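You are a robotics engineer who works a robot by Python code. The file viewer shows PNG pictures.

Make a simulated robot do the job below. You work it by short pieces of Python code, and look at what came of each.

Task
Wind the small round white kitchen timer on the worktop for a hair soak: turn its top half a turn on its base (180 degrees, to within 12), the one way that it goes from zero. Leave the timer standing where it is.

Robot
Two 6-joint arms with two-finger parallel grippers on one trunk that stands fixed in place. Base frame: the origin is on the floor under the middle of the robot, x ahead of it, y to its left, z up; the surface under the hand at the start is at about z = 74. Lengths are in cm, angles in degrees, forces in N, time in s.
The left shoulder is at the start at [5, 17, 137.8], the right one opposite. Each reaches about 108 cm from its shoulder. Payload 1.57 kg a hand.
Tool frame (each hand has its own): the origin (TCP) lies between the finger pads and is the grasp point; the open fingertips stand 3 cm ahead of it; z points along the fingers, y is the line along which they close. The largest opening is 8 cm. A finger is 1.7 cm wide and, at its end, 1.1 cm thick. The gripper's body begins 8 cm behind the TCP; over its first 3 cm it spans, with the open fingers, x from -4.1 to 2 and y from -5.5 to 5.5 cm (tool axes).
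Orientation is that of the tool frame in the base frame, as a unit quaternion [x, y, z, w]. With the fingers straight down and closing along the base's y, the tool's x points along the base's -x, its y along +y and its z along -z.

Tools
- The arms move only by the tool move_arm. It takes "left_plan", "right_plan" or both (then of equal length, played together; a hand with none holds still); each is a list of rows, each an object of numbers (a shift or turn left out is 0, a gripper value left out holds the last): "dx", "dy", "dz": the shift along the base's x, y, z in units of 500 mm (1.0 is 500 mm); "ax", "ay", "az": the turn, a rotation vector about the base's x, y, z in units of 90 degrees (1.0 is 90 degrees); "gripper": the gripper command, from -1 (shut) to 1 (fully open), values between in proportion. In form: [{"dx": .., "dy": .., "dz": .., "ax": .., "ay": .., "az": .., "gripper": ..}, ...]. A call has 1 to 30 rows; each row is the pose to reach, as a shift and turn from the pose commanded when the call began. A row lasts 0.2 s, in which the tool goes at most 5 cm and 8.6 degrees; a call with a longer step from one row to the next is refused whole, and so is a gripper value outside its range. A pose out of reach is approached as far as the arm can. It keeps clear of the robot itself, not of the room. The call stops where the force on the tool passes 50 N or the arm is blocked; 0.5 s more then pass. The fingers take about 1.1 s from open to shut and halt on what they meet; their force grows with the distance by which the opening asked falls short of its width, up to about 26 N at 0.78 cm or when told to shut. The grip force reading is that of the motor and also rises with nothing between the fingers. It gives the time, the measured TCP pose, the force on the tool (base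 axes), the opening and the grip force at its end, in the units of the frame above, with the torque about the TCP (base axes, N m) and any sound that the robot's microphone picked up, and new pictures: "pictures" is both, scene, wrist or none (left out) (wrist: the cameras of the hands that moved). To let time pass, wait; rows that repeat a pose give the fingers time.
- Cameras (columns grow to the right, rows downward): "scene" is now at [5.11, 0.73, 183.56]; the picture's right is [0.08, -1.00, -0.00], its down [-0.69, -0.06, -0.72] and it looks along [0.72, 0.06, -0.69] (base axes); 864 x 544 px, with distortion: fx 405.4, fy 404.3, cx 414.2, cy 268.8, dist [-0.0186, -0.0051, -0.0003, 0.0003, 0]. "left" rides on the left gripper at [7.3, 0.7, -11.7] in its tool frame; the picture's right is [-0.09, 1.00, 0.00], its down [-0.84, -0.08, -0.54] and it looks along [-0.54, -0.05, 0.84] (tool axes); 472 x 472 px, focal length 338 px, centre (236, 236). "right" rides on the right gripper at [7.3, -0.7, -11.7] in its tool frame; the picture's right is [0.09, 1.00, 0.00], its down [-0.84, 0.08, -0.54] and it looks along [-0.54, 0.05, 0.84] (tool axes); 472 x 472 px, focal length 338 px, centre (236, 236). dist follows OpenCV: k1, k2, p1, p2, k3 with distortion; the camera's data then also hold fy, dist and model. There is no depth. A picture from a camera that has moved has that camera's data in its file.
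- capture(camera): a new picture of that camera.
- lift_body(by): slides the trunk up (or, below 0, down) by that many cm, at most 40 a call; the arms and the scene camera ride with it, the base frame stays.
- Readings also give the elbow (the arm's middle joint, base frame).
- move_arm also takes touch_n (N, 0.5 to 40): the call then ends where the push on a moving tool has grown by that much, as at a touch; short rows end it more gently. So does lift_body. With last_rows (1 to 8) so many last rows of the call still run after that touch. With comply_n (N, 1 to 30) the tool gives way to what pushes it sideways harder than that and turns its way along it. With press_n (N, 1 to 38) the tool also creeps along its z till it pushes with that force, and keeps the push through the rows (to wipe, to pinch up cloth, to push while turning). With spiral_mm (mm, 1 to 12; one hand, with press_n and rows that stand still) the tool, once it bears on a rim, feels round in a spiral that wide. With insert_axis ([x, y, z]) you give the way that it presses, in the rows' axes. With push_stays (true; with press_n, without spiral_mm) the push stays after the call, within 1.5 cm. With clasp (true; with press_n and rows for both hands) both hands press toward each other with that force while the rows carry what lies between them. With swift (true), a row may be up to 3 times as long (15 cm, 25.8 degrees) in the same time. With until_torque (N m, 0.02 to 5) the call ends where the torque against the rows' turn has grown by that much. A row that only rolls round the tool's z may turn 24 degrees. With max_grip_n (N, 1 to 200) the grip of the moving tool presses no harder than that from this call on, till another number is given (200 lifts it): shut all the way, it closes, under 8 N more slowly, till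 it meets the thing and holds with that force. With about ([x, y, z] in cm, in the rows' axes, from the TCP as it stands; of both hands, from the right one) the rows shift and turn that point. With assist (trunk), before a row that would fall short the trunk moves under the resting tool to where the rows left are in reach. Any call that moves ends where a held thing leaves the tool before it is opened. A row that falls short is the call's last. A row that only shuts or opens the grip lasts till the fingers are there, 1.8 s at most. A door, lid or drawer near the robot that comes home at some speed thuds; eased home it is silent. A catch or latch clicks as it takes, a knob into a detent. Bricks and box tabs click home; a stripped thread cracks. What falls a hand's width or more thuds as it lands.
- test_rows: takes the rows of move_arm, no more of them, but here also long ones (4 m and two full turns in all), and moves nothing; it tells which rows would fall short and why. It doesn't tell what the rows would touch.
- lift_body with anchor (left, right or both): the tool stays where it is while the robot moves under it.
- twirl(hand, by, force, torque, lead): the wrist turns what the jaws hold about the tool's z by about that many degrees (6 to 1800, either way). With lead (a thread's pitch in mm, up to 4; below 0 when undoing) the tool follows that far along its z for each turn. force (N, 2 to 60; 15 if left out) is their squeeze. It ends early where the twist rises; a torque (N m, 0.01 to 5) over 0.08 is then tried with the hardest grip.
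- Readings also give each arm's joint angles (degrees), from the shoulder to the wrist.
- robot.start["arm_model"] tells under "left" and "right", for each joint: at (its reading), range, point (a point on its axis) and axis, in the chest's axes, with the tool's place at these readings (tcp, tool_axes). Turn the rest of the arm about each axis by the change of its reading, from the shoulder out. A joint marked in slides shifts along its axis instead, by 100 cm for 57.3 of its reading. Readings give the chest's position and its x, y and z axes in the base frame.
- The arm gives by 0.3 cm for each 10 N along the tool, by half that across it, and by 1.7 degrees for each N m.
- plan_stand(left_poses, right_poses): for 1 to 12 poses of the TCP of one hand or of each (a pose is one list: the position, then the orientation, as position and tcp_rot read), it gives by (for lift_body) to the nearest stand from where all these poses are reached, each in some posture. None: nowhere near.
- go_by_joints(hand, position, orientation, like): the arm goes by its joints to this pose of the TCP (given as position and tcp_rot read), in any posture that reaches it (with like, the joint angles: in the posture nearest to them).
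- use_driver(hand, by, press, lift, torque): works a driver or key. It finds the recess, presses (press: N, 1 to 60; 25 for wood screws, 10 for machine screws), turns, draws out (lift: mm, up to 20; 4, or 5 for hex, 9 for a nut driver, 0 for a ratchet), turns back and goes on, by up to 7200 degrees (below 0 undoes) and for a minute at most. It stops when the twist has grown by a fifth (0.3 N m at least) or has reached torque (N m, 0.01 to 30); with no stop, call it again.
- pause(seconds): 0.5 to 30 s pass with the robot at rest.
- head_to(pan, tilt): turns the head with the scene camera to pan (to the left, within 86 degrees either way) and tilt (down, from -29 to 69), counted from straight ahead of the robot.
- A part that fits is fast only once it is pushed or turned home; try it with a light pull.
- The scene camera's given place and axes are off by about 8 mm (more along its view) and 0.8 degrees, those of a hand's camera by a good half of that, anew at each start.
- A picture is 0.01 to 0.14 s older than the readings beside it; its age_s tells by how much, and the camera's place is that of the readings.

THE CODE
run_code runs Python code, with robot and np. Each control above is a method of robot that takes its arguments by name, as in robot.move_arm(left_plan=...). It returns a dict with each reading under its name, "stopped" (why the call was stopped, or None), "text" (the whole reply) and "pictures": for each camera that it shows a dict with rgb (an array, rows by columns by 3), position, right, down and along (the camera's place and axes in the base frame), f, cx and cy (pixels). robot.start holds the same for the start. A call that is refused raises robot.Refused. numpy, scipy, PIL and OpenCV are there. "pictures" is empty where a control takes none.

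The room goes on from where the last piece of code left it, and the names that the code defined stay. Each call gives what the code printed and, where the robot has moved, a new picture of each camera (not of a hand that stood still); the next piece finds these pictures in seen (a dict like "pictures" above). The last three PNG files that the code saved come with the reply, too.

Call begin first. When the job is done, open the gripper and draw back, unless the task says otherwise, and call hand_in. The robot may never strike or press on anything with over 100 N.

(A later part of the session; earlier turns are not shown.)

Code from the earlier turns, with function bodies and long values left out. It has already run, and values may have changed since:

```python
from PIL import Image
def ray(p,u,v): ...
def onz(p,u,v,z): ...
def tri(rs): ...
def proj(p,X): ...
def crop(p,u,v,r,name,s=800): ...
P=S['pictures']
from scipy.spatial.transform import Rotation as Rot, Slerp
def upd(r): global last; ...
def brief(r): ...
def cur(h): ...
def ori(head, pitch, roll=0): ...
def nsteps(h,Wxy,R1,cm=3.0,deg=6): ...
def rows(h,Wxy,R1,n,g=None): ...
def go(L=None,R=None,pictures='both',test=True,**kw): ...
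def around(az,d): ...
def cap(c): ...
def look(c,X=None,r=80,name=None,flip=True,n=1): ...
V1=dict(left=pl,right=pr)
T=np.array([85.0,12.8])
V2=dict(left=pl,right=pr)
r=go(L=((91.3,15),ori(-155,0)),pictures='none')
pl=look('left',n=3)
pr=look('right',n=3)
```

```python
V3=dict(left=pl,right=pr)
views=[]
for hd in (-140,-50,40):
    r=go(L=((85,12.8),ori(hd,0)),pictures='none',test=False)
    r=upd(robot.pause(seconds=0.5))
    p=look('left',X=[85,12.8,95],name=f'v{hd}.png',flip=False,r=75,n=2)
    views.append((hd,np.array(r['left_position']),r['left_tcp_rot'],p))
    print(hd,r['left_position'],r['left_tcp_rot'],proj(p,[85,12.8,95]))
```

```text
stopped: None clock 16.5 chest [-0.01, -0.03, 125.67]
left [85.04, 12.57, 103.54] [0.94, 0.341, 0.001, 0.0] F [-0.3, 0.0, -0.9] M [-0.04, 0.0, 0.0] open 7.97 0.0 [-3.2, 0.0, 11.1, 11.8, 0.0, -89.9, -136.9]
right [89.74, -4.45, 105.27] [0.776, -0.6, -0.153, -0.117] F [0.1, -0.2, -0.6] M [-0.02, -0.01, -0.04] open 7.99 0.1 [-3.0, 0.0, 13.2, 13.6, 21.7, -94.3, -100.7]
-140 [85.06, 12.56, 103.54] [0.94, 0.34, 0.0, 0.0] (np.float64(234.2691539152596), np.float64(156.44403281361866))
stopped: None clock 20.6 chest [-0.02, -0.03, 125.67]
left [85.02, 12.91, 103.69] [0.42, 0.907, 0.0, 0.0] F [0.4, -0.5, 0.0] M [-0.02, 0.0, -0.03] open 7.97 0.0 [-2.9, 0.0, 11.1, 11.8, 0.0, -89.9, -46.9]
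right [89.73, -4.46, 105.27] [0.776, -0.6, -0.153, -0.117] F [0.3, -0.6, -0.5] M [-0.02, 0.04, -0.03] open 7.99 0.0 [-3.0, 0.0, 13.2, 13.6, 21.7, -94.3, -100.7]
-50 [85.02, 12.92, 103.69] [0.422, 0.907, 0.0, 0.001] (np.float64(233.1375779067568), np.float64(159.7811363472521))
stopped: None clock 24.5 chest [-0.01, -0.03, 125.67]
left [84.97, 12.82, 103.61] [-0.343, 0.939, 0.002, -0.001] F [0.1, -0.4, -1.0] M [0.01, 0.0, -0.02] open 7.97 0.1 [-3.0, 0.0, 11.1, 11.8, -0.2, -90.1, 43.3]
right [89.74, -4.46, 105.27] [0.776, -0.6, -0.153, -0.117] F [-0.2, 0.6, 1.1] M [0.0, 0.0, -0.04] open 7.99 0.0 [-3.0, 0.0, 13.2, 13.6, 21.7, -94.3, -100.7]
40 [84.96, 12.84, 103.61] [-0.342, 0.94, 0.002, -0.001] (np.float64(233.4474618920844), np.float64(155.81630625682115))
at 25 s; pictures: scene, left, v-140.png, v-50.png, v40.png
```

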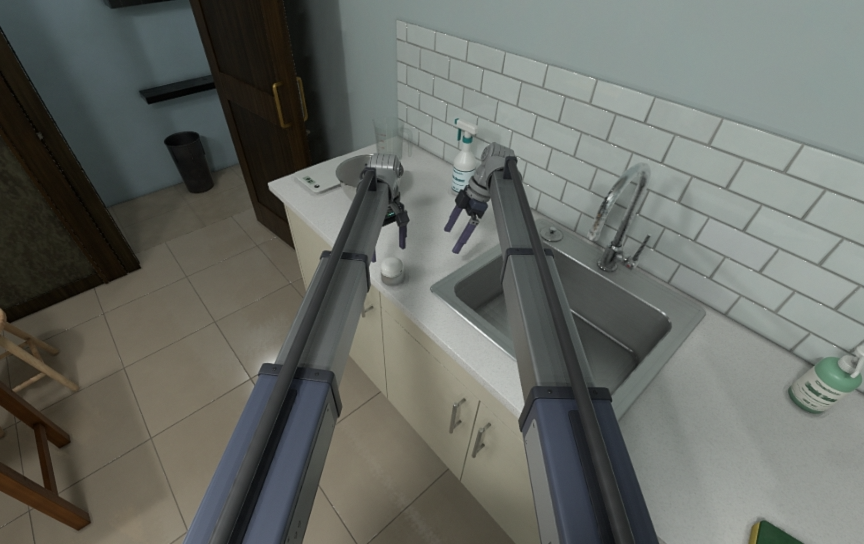

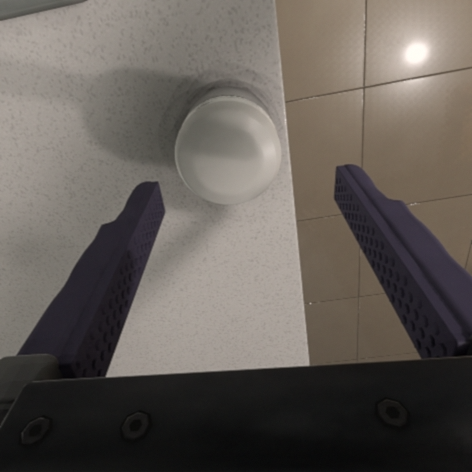

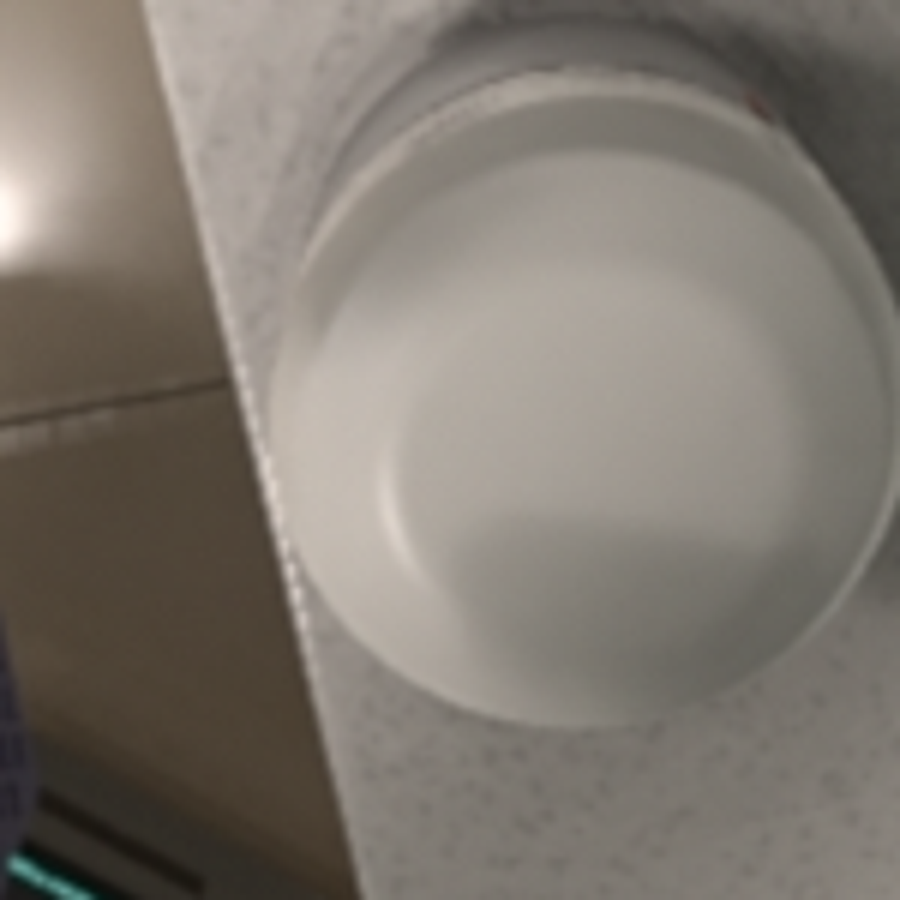

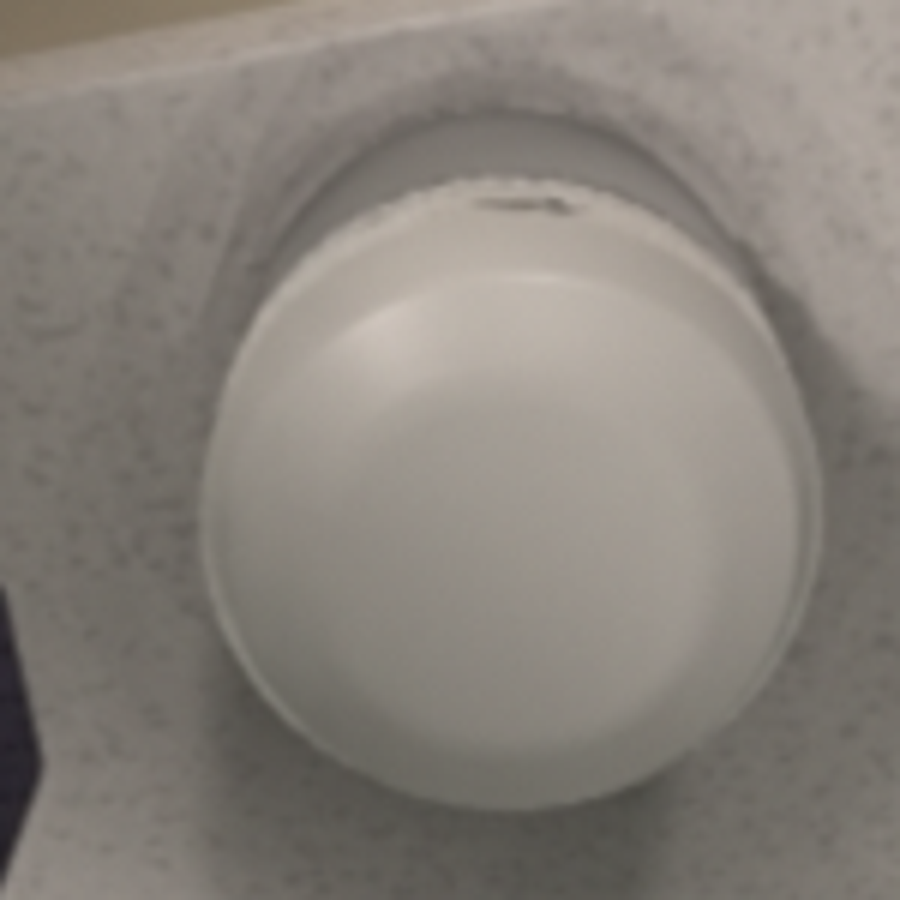

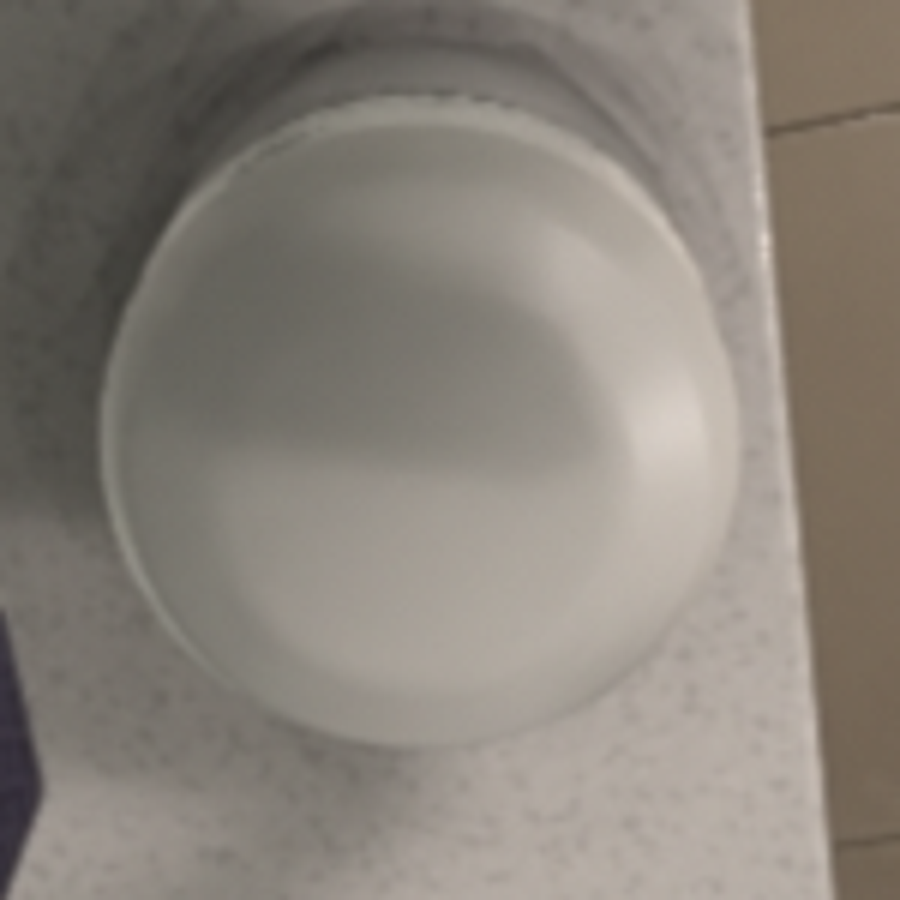

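```python
from scipy.optimize import least_squares
def uncrop(p,X,r,pts,flip):
    u,v=proj(p,X);u0,v0=int(u-r),int(v-r);w=int(u+r)-u0;hh=int(v+r)-v0
    o=[]
    for a,b in pts:
        if flip:a,b=900-a,900-b
        o.append((u0+a*w/900,v0+b*hh/900))
    return o
obs=[] # cam, pic, kind, pts
def add(cam,p,X,r,flip,**k):
    for kind,pts in k.items(): obs.append((cam,p,kind,uncrop(p,X,r,pts,flip)))
X0=[84.5,13,93];X1=[85,12.8,93];X2=[85,12.8,95]
add('left',V1['left'],X0,80,True,seam=[(240,425),(310,445),(400,450),(500,436),(580,402)],bot=[(260,610),(330,642),(410,650),(500,636),(590,590)],side=[(208,370),(218,500),(622,400),(624,510)])
add('right',V1['right'],X0,80,True,seam=[(380,360),(450,394),(550,408),(640,403),(700,380)],bot=[(380,535),(450,572),(550,587),(620,580)],side=[(363,330),(356,480),(718,360),(706,480)])
add('left',V2['left'],X1,80,True,seam=[(250,515),(320,547),(400,556),(490,540),(560,498)],bot=[(300,655),(400,675),(500,645)],side=[(165,400),(622,380)])
add('right',V2['right'],X1,80,True,seam=[(320,420),(400,461),(480,472),(560,461),(620,432)],bot=[(350,585),(410,613),(470,621),(550,608)],side=[(296,400),(298,500),(645,390),(632,500)])
add('left',V3['left'],X1,80,True,seam=[(180,598),(260,638),(340,649),(430,634),(510,594)],bot=[(240,730),(340,757),(440,742)],side=[(105,480),(588,470)])
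add('left',views[0][3],X2,75,False,seam=[(480,86),(590,68),(700,83)],sh=[(270,430),(330,612),(450,700),(590,727),(740,690),(860,570)],bot=[(590,18),(480,42)])
add('left',views[1][3],X2,75,False,seam=[(400,198),(500,178),(620,198)],sh=[(200,520),(250,680),(380,785),(510,810),(680,762),(790,640),(823,510)],bot=[(500,112),(400,136),(620,140)])
add('left',views[2][3],X2,75,False,seam=[(320,115),(430,96),(540,117)],sh=[(100,440),(150,610),(280,718),(420,747),(580,705),(700,580),(740,430)],bot=[(430,42),(540,66)])
def adj(p,e):
    M=np.array([p['right'],p['down'],p['along']]).T
    q=dict(p);q['position']=np.array(p['position'])+M@e[:3]
    M2=M@Rot.from_rotvec(e[3:],degrees=True).as_matrix()
    q['right'],q['down'],q['along']=M2.T;return q
th=np.linspace(0,2*np.pi,1440)
def circ(p,c,r,z):
    X=np.c_[c[0]+r*np.cos(th),c[1]+r*np.sin(th),np.full_like(th,z)]
    return np.array(proj(p,X)).T
def res(x):
    c=x[:2];r=x[2];zs=dict(seam=x[3],bot=x[4],sh=x[5]);E=dict(left=x[6:12],right=x[12:18]);o=[]
    for cam,p,kind,pts in obs:
        q=adj(p,E[cam])
        for u,v in pts:
            oo,d=ray(q,u,v)
            if kind=='side':
                dd=d[:2]/np.linalg.norm(d[:2]);w=c-oo[:2];o.append((abs(dd[0]*w[1]-dd[1]*w[0])-r)/0.07)
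            else:
                X=oo+d*(zs[kind]-oo[2])/d[2];o.append((np.linalg.norm(X[:2]-c)-r)/(0.2 if kind=='bot' else 0.1))
    for e in E.values(): o+=list(e[:3]/0.3)+list(e[3:]/0.35)
    return np.array(o)
f=least_squares(res,np.r_[85.5,12.2,3,93.3,90,95.5,np.zeros(12)],loss='soft_l1')
print(f.x.round(2),np.sqrt(np.mean(f.fun**2)))
print(np.sqrt(np.diag(np.linalg.inv(f.jac.T@f.jac))).round(2))
```

```text
[ 8.557e+01  1.214e+01  3.080e+00  9.441e+01  9.094e+01  9.640e+01
 -4.600e-01  4.300e-01  2.000e-01  8.000e-02 -1.000e-01 -9.000e-02
 -4.000e-02  1.430e+00 -1.000e-02 -6.000e-02  2.000e-02  5.300e-01] 4.7251239778151115
[0.02 0.02 0.03 0.09 0.15 0.2  0.11 0.15 0.16 0.34 0.26 0.29 0.17 0.25
 0.26 0.36 0.29 0.6 ]
at 25 s; pictures: none, as the robot has not moved
```

```python
rr=res(f.x);i=0
for cam,p,kind,pts in obs:
    print(cam,np.round(p['position'],1),kind,rr[i:i+len(pts)].round(1),np.round(pts[0]));i+=len(pts)
```

```text
left [ 63.9  25.9 107. ] seam [1.5 0.7 0.1 0.2 0.3] [275. 193.]
left [ 63.9  25.9 107. ] bot [-0.7 -1.2 -1.6 -1.7 -1. ] [272. 161.]
left [ 63.9  25.9 107. ] side [-0.3  0.8  0.2  0.1] [281. 203.]
right [ 63.1  -9.5 107.1] seam [20.4 -0.  -7.2  4.7 23.3] [241. 208.]
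right [ 63.1  -9.5 107.1] bot [ 6.8 -2.9 -5.8 -0.2] [241. 177.]
right [ 63.1  -9.5 107.1] side [-0.6 -0.4  0.2  0.2] [244. 213.]
left [ 77.   26.6 115.4] seam [-0.4 -0.1  0.3  1.   1.1] [290. 240.]
left [ 77.   26.6 115.4] bot [-0.2 -0.5 -1. ] [281. 216.]
left [ 77.   26.6 115.4] side [0.9 1.8] [305. 261.]
right [ 93.1 -15.1 113.3] seam [  4.4 -15.3 -23.7 -10.5   5. ] [249. 241.]
right [ 93.1 -15.1 113.3] bot [ -2.2  -9.3 -12.2  -5. ] [244. 212.]
right [ 93.1 -15.1 113.3] side [-0.  -0.5 -2.6 -2.5] [253. 245.]
left [ 98.2  17.4 115.4] seam [ 0.2 -0.2 -0.4 -0.5  0. ] [282. 205.]
left [ 98.2  17.4 115.4] bot [-0.2 -0.4 -0.3] [271. 181.]
left [ 98.2  17.4 115.4] side [1.3 1.2] [295. 226.]
left [ 91.   16.8 115.3] seam [0.4 0.  0.5] [239.  95.]
left [ 91.   16.8 115.3] sh [ 0.4  0.4 -0.3 -0.5 -0.1 -0.7] [204. 153.]
left [ 91.   16.8 115.3] bot [-0.3 -0.6] [257.  84.]
left [ 80.8  19.  115.4] seam [ 0.  -0.   0.1] [225. 117.]
left [ 80.8  19.  115.4] sh [0.1 0.  0.1 0.  0.3 0.2 0.6] [191. 171.]
left [ 80.8  19.  115.4] bot [-0.3 -0.4 -0.3] [241. 103.]
left [ 79.    8.8 115.5] seam [-0.6 -0.3  0.3] [211.  99.]
left [ 79.    8.8 115.5] sh [-0.2  0.2  0.1 -0.1  0.   0.2  1. ] [175. 153.]
left [ 79.    8.8 115.5] bot [-0.4 -0.1] [230.  87.]
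at 25 s; pictures: none, as the robot has not moved
```

```python
allobs=list(obs)
obs=[o for o in allobs if o[0]=='left']
f=least_squares(res,np.r_[f.x[:12],np.zeros(6)],loss='soft_l1');print(f.x.round(2),np.sqrt(np.mean(f.fun**2)))
print(np.sqrt(np.diag(np.linalg.inv(f.jac.T@f.jac))).round(2))
obs=allobs
x0=f.x.copy()
best=None
for dy in (-1,-0.5,0,0.5):
    x0[13]=dy
    g=least_squares(res,x0);print(g.x.round(2),np.sqrt(np.mean(g.fun**2)))
    if best is None or g.cost<best.cost:best=g
f=best
```

```text
[ 8.557e+01  1.215e+01  3.140e+00  9.434e+01  9.115e+01  9.609e+01
 -4.500e-01  2.800e-01  1.600e-01 -9.000e-02 -1.100e-01 -1.400e-01
  0.000e+00  0.000e+00  0.000e+00  0.000e+00  0.000e+00  0.000e+00] 0.4256520939385874
[0.02 0.02 0.04 0.09 0.12 0.21 0.12 0.15 0.16 0.34 0.26 0.29 0.3  0.3
 0.3  0.35 0.35 0.35]
[ 8.555e+01  1.213e+01  3.110e+00  9.438e+01  9.120e+01  9.623e+01
 -4.300e-01  2.900e-01  1.700e-01 -1.800e-01 -1.900e-01 -1.200e-01
  8.000e-02 -5.000e-01  2.100e-01  4.100e-01  5.000e-02  5.200e-01] 0.5559701994750063
[ 8.555e+01  1.213e+01  3.110e+00  9.438e+01  9.120e+01  9.623e+01
 -4.300e-01  2.900e-01  1.700e-01 -1.800e-01 -1.900e-01 -1.200e-01
  8.000e-02 -5.000e-01  2.100e-01  4.100e-01  5.000e-02  5.200e-01] 0.5559701994765419
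[ 8.555e+01  1.213e+01  3.110e+00  9.438e+01  9.120e+01  9.623e+01
 -4.300e-01  2.900e-01  1.700e-01 -1.800e-01 -1.900e-01 -1.200e-01
  8.000e-02 -5.000e-01  2.100e-01  4.100e-01  5.000e-02  5.200e-01] 0.5559701994755328
[ 8.555e+01  1.213e+01  3.110e+00  9.438e+01  9.120e+01  9.623e+01
 -4.300e-01  2.900e-01  1.700e-01 -1.800e-01 -1.900e-01 -1.200e-01
  8.000e-02 -5.000e-01  2.100e-01  4.100e-01  5.000e-02  5.200e-01] 0.5559701994747177
at 25 s; pictures: none, as the robot has not moved
```

```python
fit=f.x.copy();T=fit[:2].copy();E=dict(left=fit[6:12],right=fit[12:18])
def nudge(h,xy):
    p,_=cur(h);d=(np.array(xy)-p[:2])/50
    r=upd(robot.move_arm(**{h+'_plan':[dict(dx=float(d[0]),dy=float(d[1]))]*3},pictures='none'));return r
r=nudge('left',T);print(r['left_position'])
r=upd(robot.lift_body(by=-2.0));print(r['left_position'],r['stopped'])
r=upd(robot.lift_body(by=-3.3,touch_n=4));brief(r)
pl=look('left',X=[*T,95],flip=False,r=130);pr=look('right',X=[*T,95],r=70,n=3)
```

```text
[85.58, 12.13, 103.65]
[85.46, 12.08, 101.65] None
stopped: None clock 29.3 chest [0.23, 0.03, 120.37]
left [85.44, 12.09, 98.43] [-0.342, 0.94, 0.002, -0.001] F [-0.5, 0.3, 0.8] M [0.03, -0.01, 0.02] open 7.97 0.0 [-3.6, 0.0, 11.3, 11.9, -0.2, -90.1, 43.7]
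right [89.59, -4.32, 99.96] [0.776, -0.6, -0.153, -0.117] F [0.3, 1.0, 0.2] M [0.0, 0.02, 0.02] open 7.99 0.1 [-3.0, 0.0, 13.2, 13.6, 21.7, -94.3, -100.7]
at 29 s; pictures: scene, right, left, left.png, right.png
```

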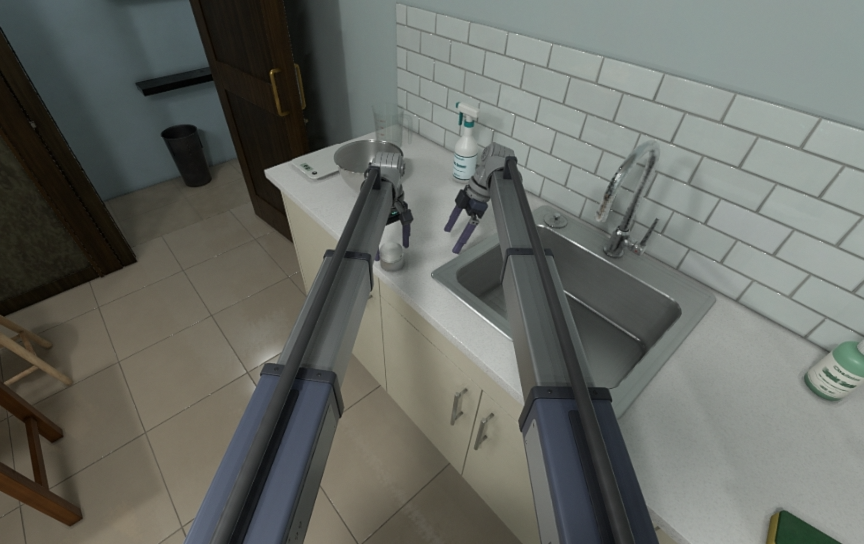

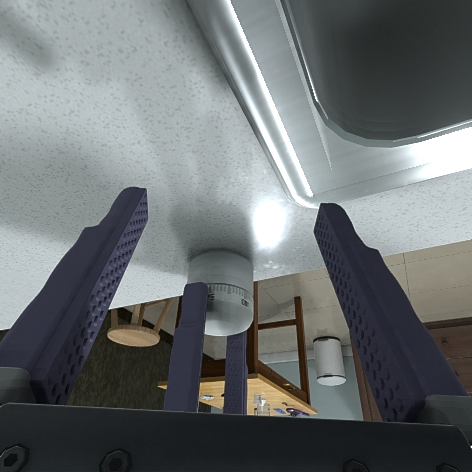

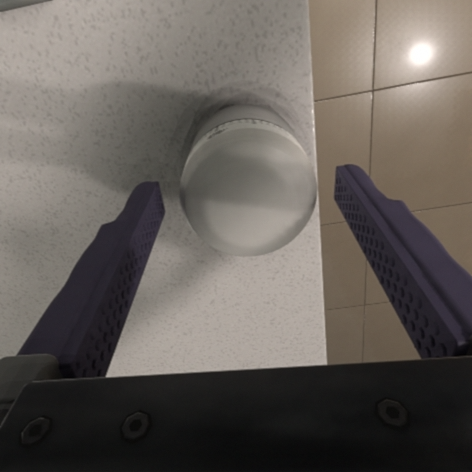

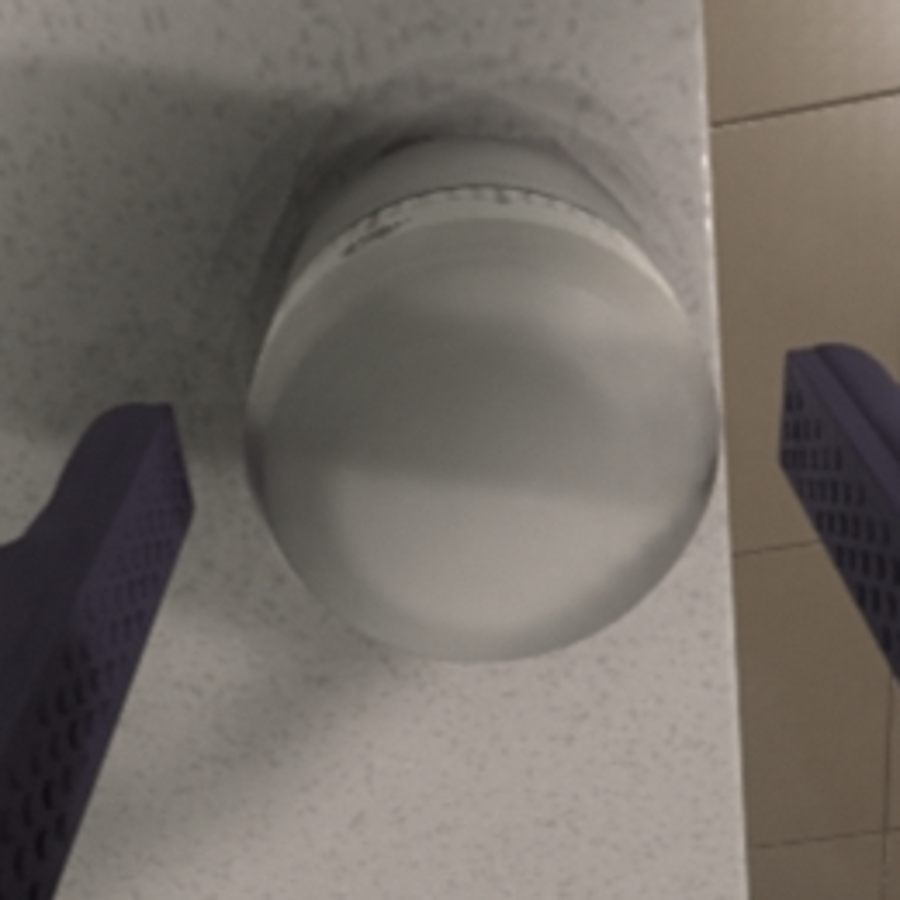

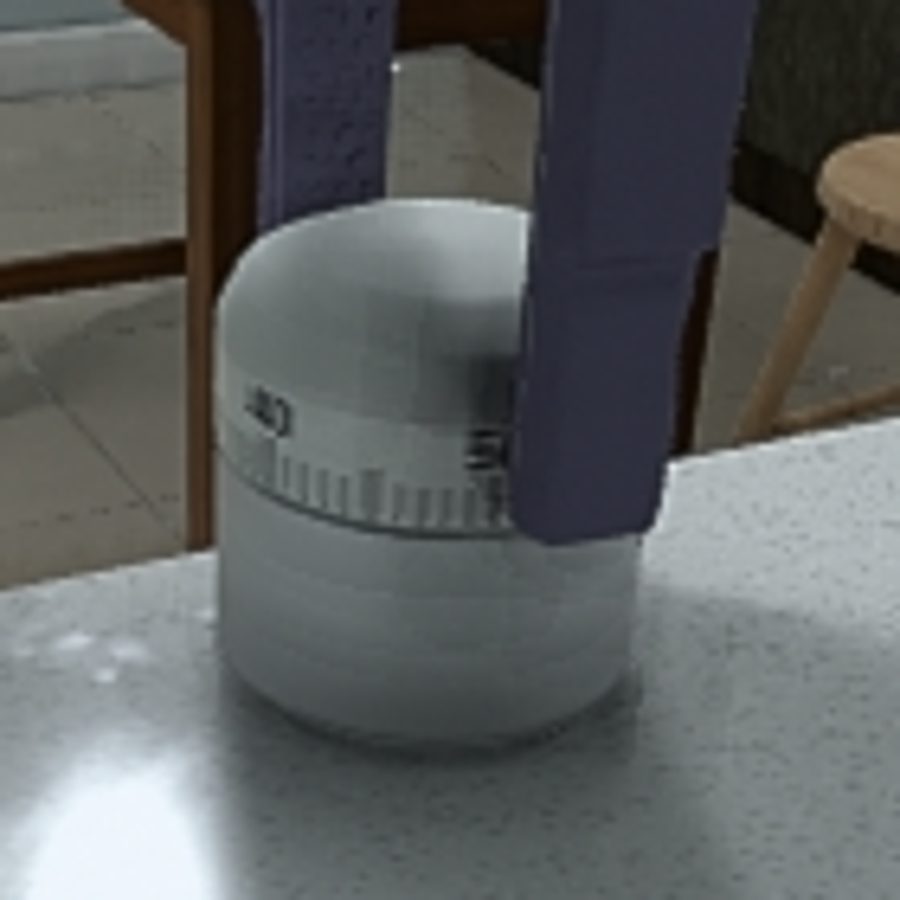

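```python
def oncyl(p,cam,u,v,r):
    q=adj(p,E[cam]);o,d=ray(q,u,v);w=o[:2]-T;a=d[:2]@d[:2];b=2*w@d[:2];c=w@w-r*r
    D=b*b-4*a*c
    t=(-b-np.sqrt(max(D,0)))/(2*a);X=o+t*d
    return round(float(np.degrees(np.arctan2(X[1]-T[1],X[0]-T[0]))),1),round(float(X[2]),2)
for uv in uncrop(pr,[*T,95],70,[(600,543)],True): print('tip',oncyl(pr,'right',*uv,5.0))
for uv in uncrop(pr,[*T,95],70,[(430,537)],True): print('seam',oncyl(pr,'right',*uv,3.11))
# azimuths of pointer and labels before the turn
for nm,pt in dict(pointer=(262,655),zero=(243,588),ten=(505,548)).items():
    uv=uncrop(V3['left'],X1,80,[pt],True)[0];print(nm,oncyl(V3['left'],'left',*uv,3.11))
for nm,pt in dict(l40=(337,375),l50=(517,412),t50=(520,445)).items():
    uv=uncrop(V2['right'],X1,80,[pt],True)[0];print(nm,oncyl(V2['right'],'right',*uv,3.11))
r=upd(robot.lift_body(by=-0.4));print(r['left_position'])
r=nudge('left',T);print(r['left_position'])
r=upd(robot.move_arm(left_plan=[dict(gripper=0.7)]*2,pictures='none'));print(r['left_opening'])
r=upd(robot.move_arm(left_plan=[dict(gripper=-1)]*3,pictures='none'));brief(r)
r=upd(robot.pause(seconds=0.6));brief(r)
pl=look('left',X=[*T,95],flip=False,r=130);pr=look('right',X=[*T,95],r=70,n=3)
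```

```text
tip (-51.8, 95.14)
seam (-77.1, 94.31)
pointer (0.8, 93.94)
zero (-1.1, 95.65)
ten (59.3, 95.71)
l40 (-121.3, 95.51)
l50 (-61.1, 95.6)
t50 (-59.4, 94.93)
[85.52, 12.08, 97.9]
[85.46, 12.07, 97.91]
6.8
stopped: None clock 32.8 chest [0.21, 0.09, 120.03]
left [85.38, 12.13, 97.96] [-0.342, 0.94, 0.002, 0.0] F [1.0, -0.3, 0.9] M [-0.01, 0.09, -0.01] open 6.1 26.1 [-3.5, 0.0, 11.3, 11.9, -0.2, -90.0, 43.6]
right [89.6, -4.39, 99.68] [0.776, -0.6, -0.153, -0.117] F [-0.5, -0.2, 0.4] M [-0.02, 0.01, 0.01] open 7.99 0.0 [-3.0, 0.0, 13.2, 13.6, 21.7, -94.3, -100.8]
stopped: None clock 33.4 chest [0.21, 0.09, 120.03]
left [85.38, 12.13, 97.96] [-0.342, 0.94, 0.002, 0.0] F [0.0, -0.4, 1.8] M [0.02, 0.05, -0.01] open 6.1 25.8 [-3.5, 0.0, 11.3, 11.9, -0.2, -90.0, 43.6]
right [89.6, -4.39, 99.68] [0.776, -0.6, -0.153, -0.117] F [1.4, 0.7, 0.3] M [0.02, -0.02, 0.0] open 7.99 0.1 [-3.0, 0.0, 13.2, 13.6, 21.7, -94.3, -100.8]
at 33 s; pictures: scene, right, left, left.png, right.png
```

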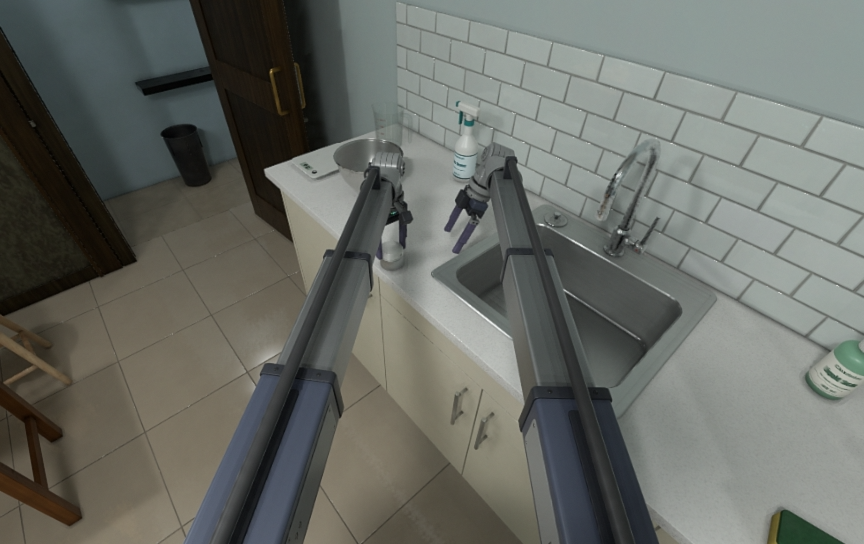

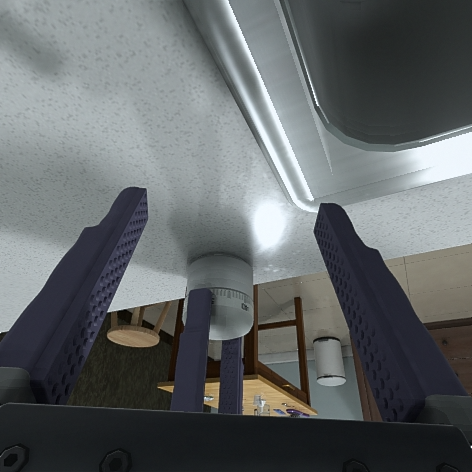

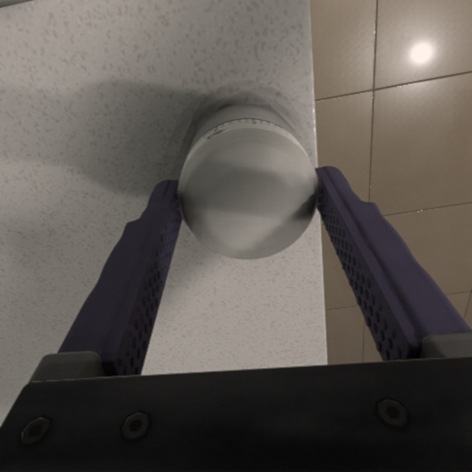

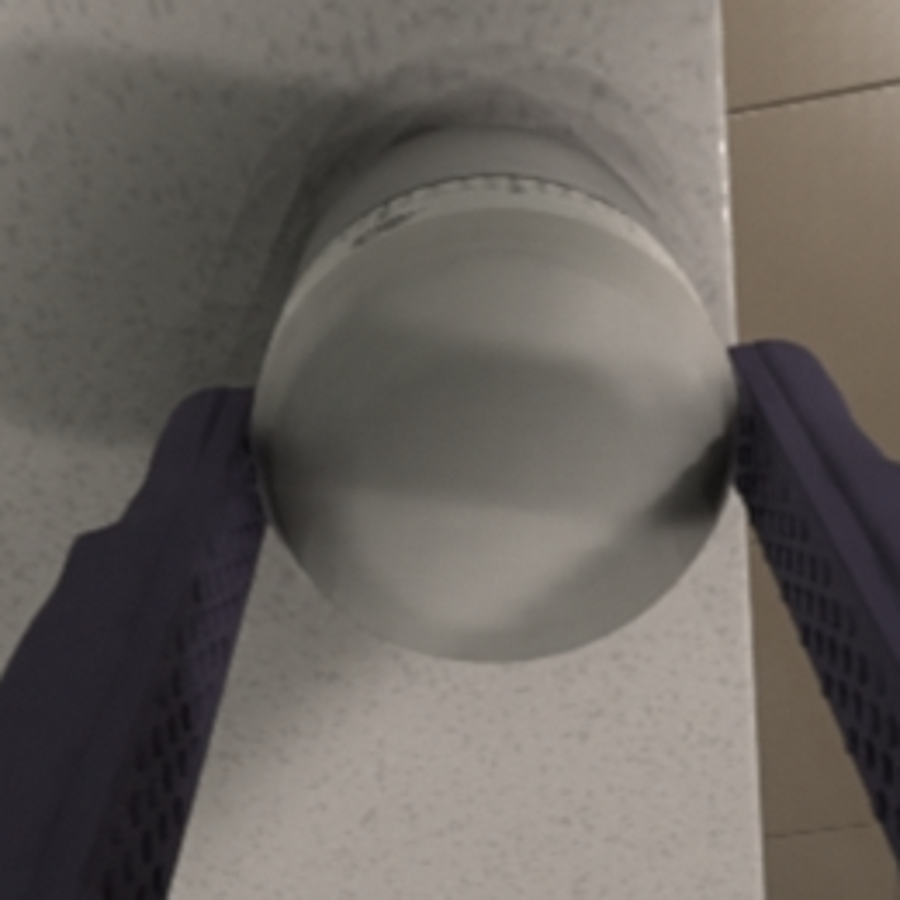

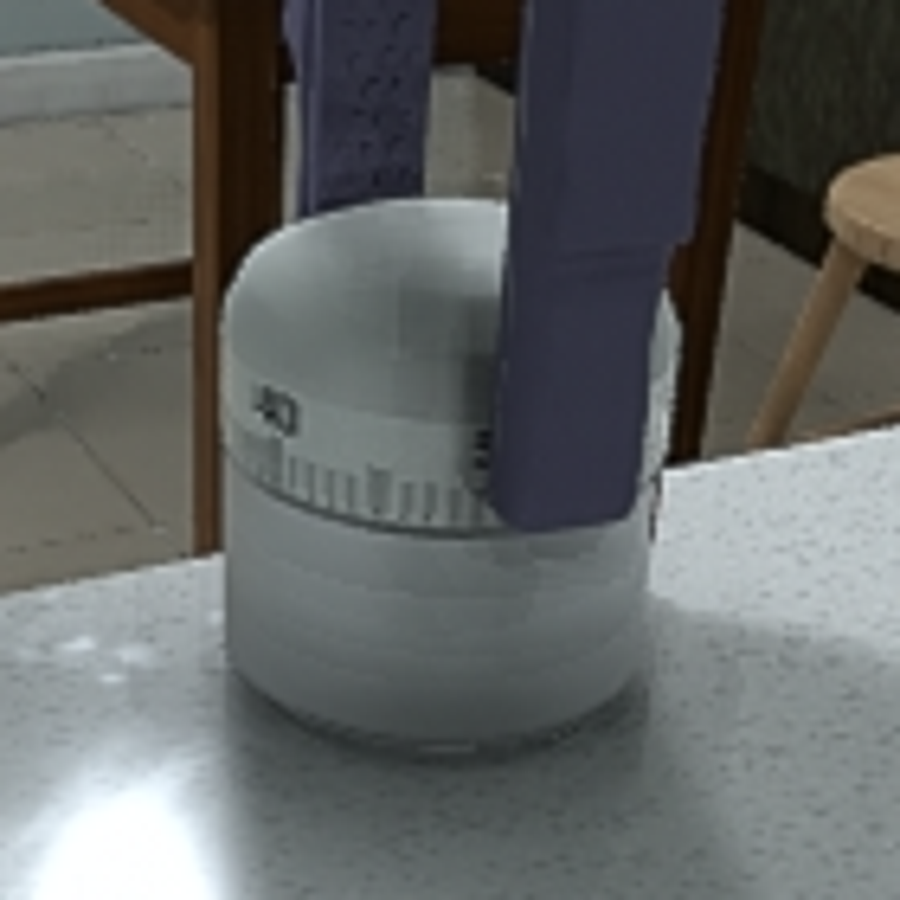

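```python
def st(r,tag=''):
    print(tag,r['stopped'],'t',r['clock'],'p',r['left_position'],'F',r['left_ft_force'],'M',r['left_moment'],'open',r['left_opening'],'j6',r['left_joint angles'][-1],'chest',r['chest position'][2],{k:v for k,v in r.items() if 'sound' in k or 'heard' in k})
G0=pr
for i in range(5):
    try:
        r=upd(robot.lift_body(by=-0.12))
    except robot.Refused as e:
        print('refused',e);break
    r=upd(robot.pause(seconds=0.5));st(r)
    if r['left_ft_force'][2]>9: break
pr=look('right',X=[*T,95],r=70,n=3)
```

```text
None t 34.7 p [85.37, 12.13, 97.93] F [4.2, 0.1, 21.9] M [0.04, 0.04, 0.02] open 6.1 j6 43.6 chest 119.93 {}
at 35 s; pictures: scene, right.png
```

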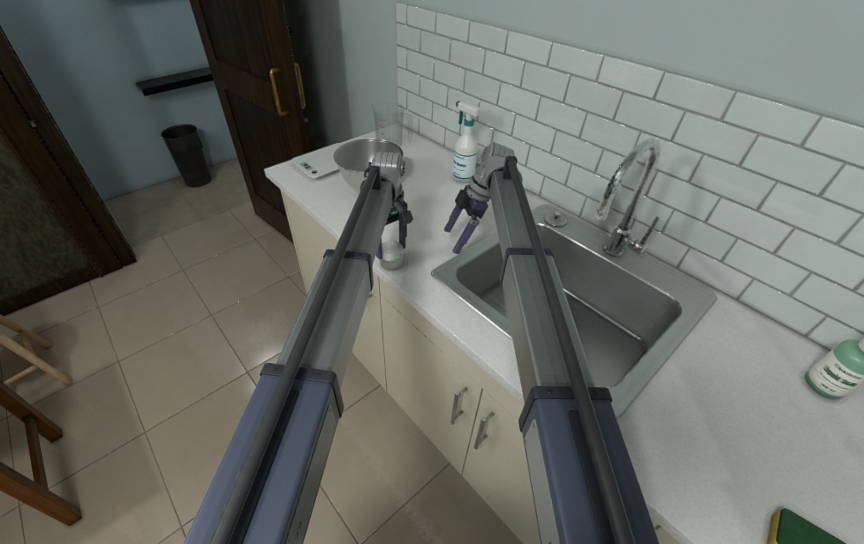

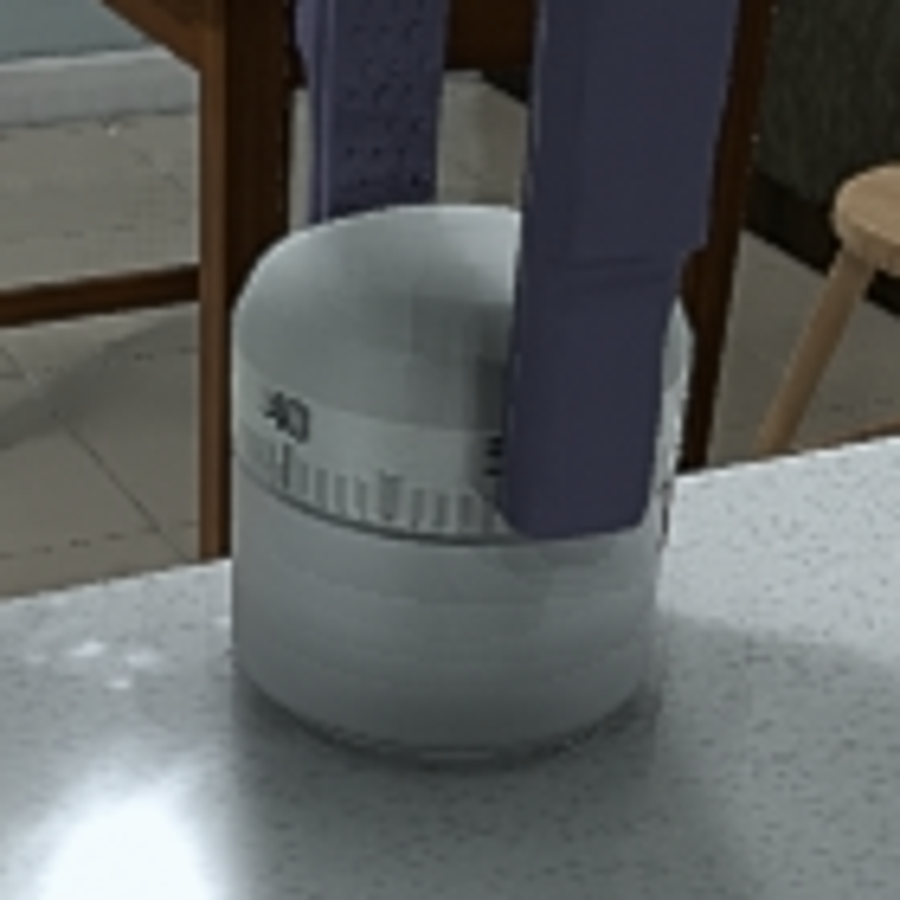

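```python
def turn(deg,step=4,**kw):
    n=int(np.ceil(abs(deg)/step))
    pl_=[dict(az=deg*(i+1)/n/90) for i in range(n)]
    r=upd(robot.move_arm(left_plan=pl_,pictures='none',**kw));st(r,'turn');return r
r=turn(-24,step=3,until_torque=0.3);print(r['text'])
r=upd(robot.pause(seconds=0.5));st(r)
pl=look('left',X=[*T,95],flip=False,r=130);pr=look('right',X=[*T,95],r=70,n=3)
```

```text
turn None t 36.5 p [85.36, 12.11, 97.92] F [3.0, 0.5, 20.5] M [0.03, -0.07, 0.06] open 6.1 j6 20.0 chest 119.92 {}
clock: 36.5
left_position: [85.36, 12.11, 97.92]
left_tcp_rot: [-0.143, 0.99, 0.0, 0.003]
left_ft_force: [3.0, 0.5, 20.5]
left_moment: [0.03, -0.07, 0.06]
left_opening: 6.1
left_grasp_force: 25.9
left_joint angles: [-3.5, 0.0, 11.3, 11.9, -0.1, -89.7, 20.0]
left_elbow: [75.16, 12.81, 120.08]
right_position: [89.43, -4.47, 99.38]
right_tcp_rot: [0.779, -0.597, -0.153, -0.117]
right_ft_force: [0.2, -0.4, -0.2]
right_moment: [-0.02, 0.02, 0.0]
right_opening: 7.99
right_grasp_force: 0.0
right_joint angles: [-3.0, 0.0, 13.2, 13.6, 21.6, -94.5, -101.2]
right_elbow: [81.58, -13.11, 119.8]
left joints allow a turn about the tool's z of: [190.0, -150.0]
trunk travel left (down, up): [-70.5, 26.5]
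chest position: [0.1, 0.0, 119.92]
chest axes: [[1.0, 0.0, 0.0003], [0.0, 1.0, 0.0002], [-0.0003, -0.0002, 1.0]]
head pan, tilt: [4.7, 43.9]
 None t 37.0 p [85.36, 12.11, 97.92] F [3.2, 0.9, 19.5] M [0.02, 0.01, 0.0] open 6.1 j6 19.9 chest 119.92 {}
at 37 s; pictures: scene, left, left.png, right.png
```

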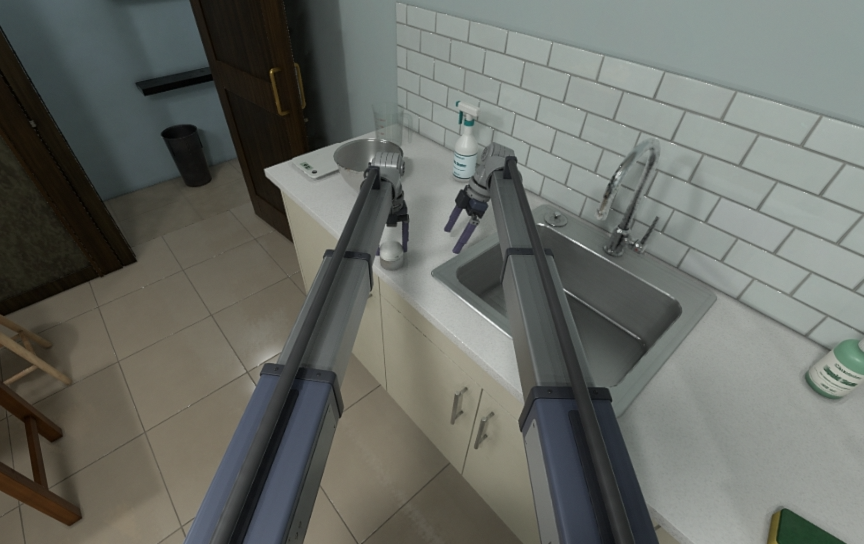

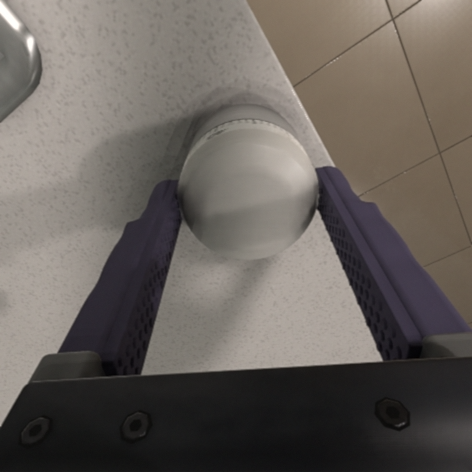

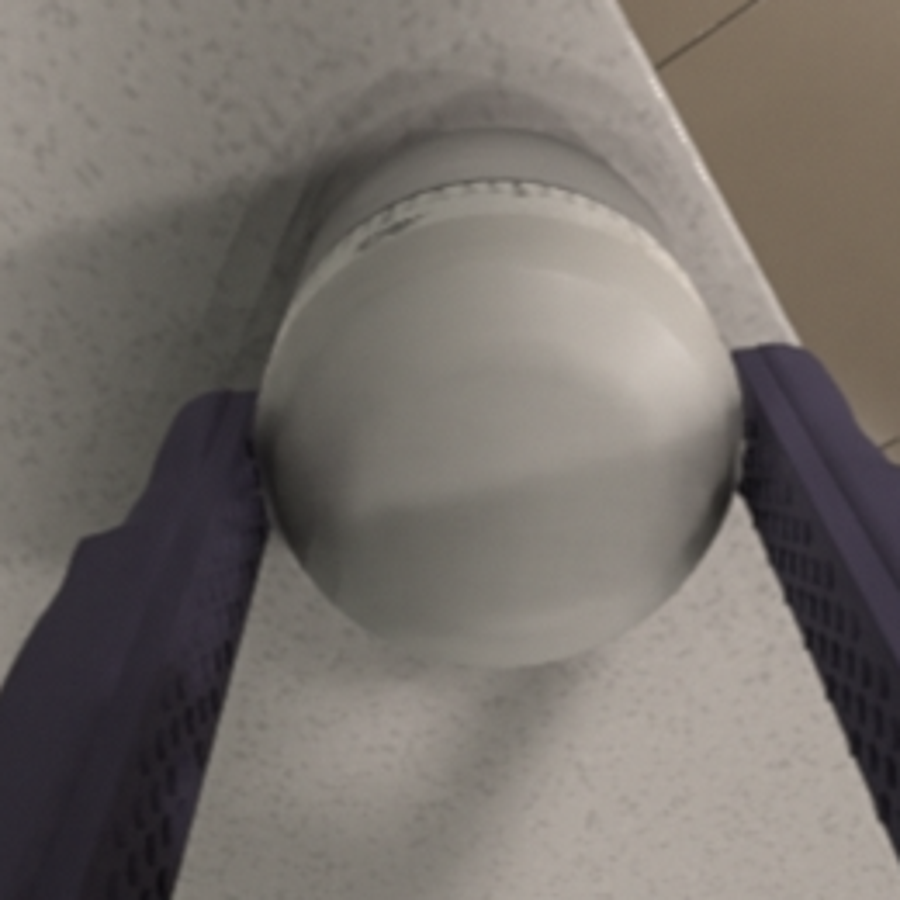

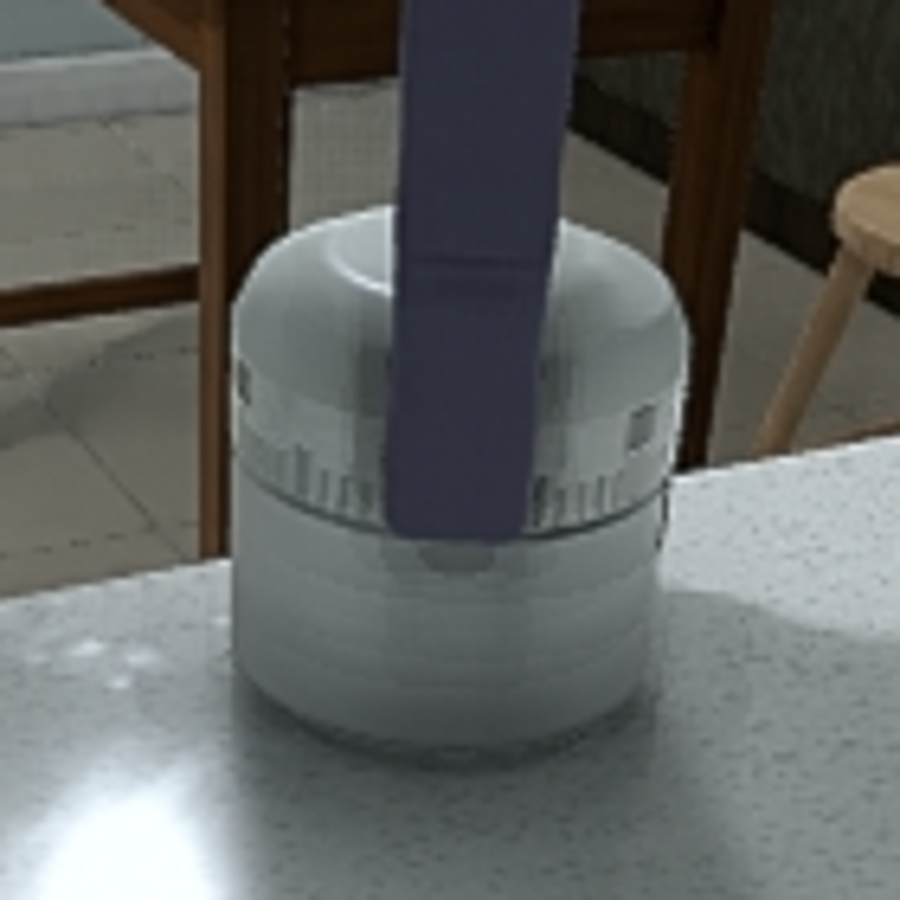

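```python
for k in range(2):
    r=turn(-40,step=5,until_torque=0.3)
    if r['stopped'] or not 7<r['left_ft_force'][2]<35: break
r=upd(robot.pause(seconds=0.5));st(r)
pl=look('left',X=[*T,95],flip=False,r=130);pr=look('right',X=[*T,95],r=70,n=3)
```

```text
turn None t 39.0 p [85.34, 12.1, 97.92] F [2.6, -1.6, 19.3] M [-0.02, 0.02, 0.03] open 6.1 j6 -20.5 chest 119.92 {}
turn None t 40.9 p [85.46, 12.17, 97.96] F [3.8, -1.0, 19.2] M [0.01, 0.05, 0.02] open 6.1 j6 -60.5 chest 119.92 {}
 None t 41.4 p [85.46, 12.17, 97.96] F [3.2, -1.8, 19.6] M [0.02, 0.05, 0.01] open 6.1 j6 -60.6 chest 119.92 {}
at 41 s; pictures: scene, left, left.png, right.png
```

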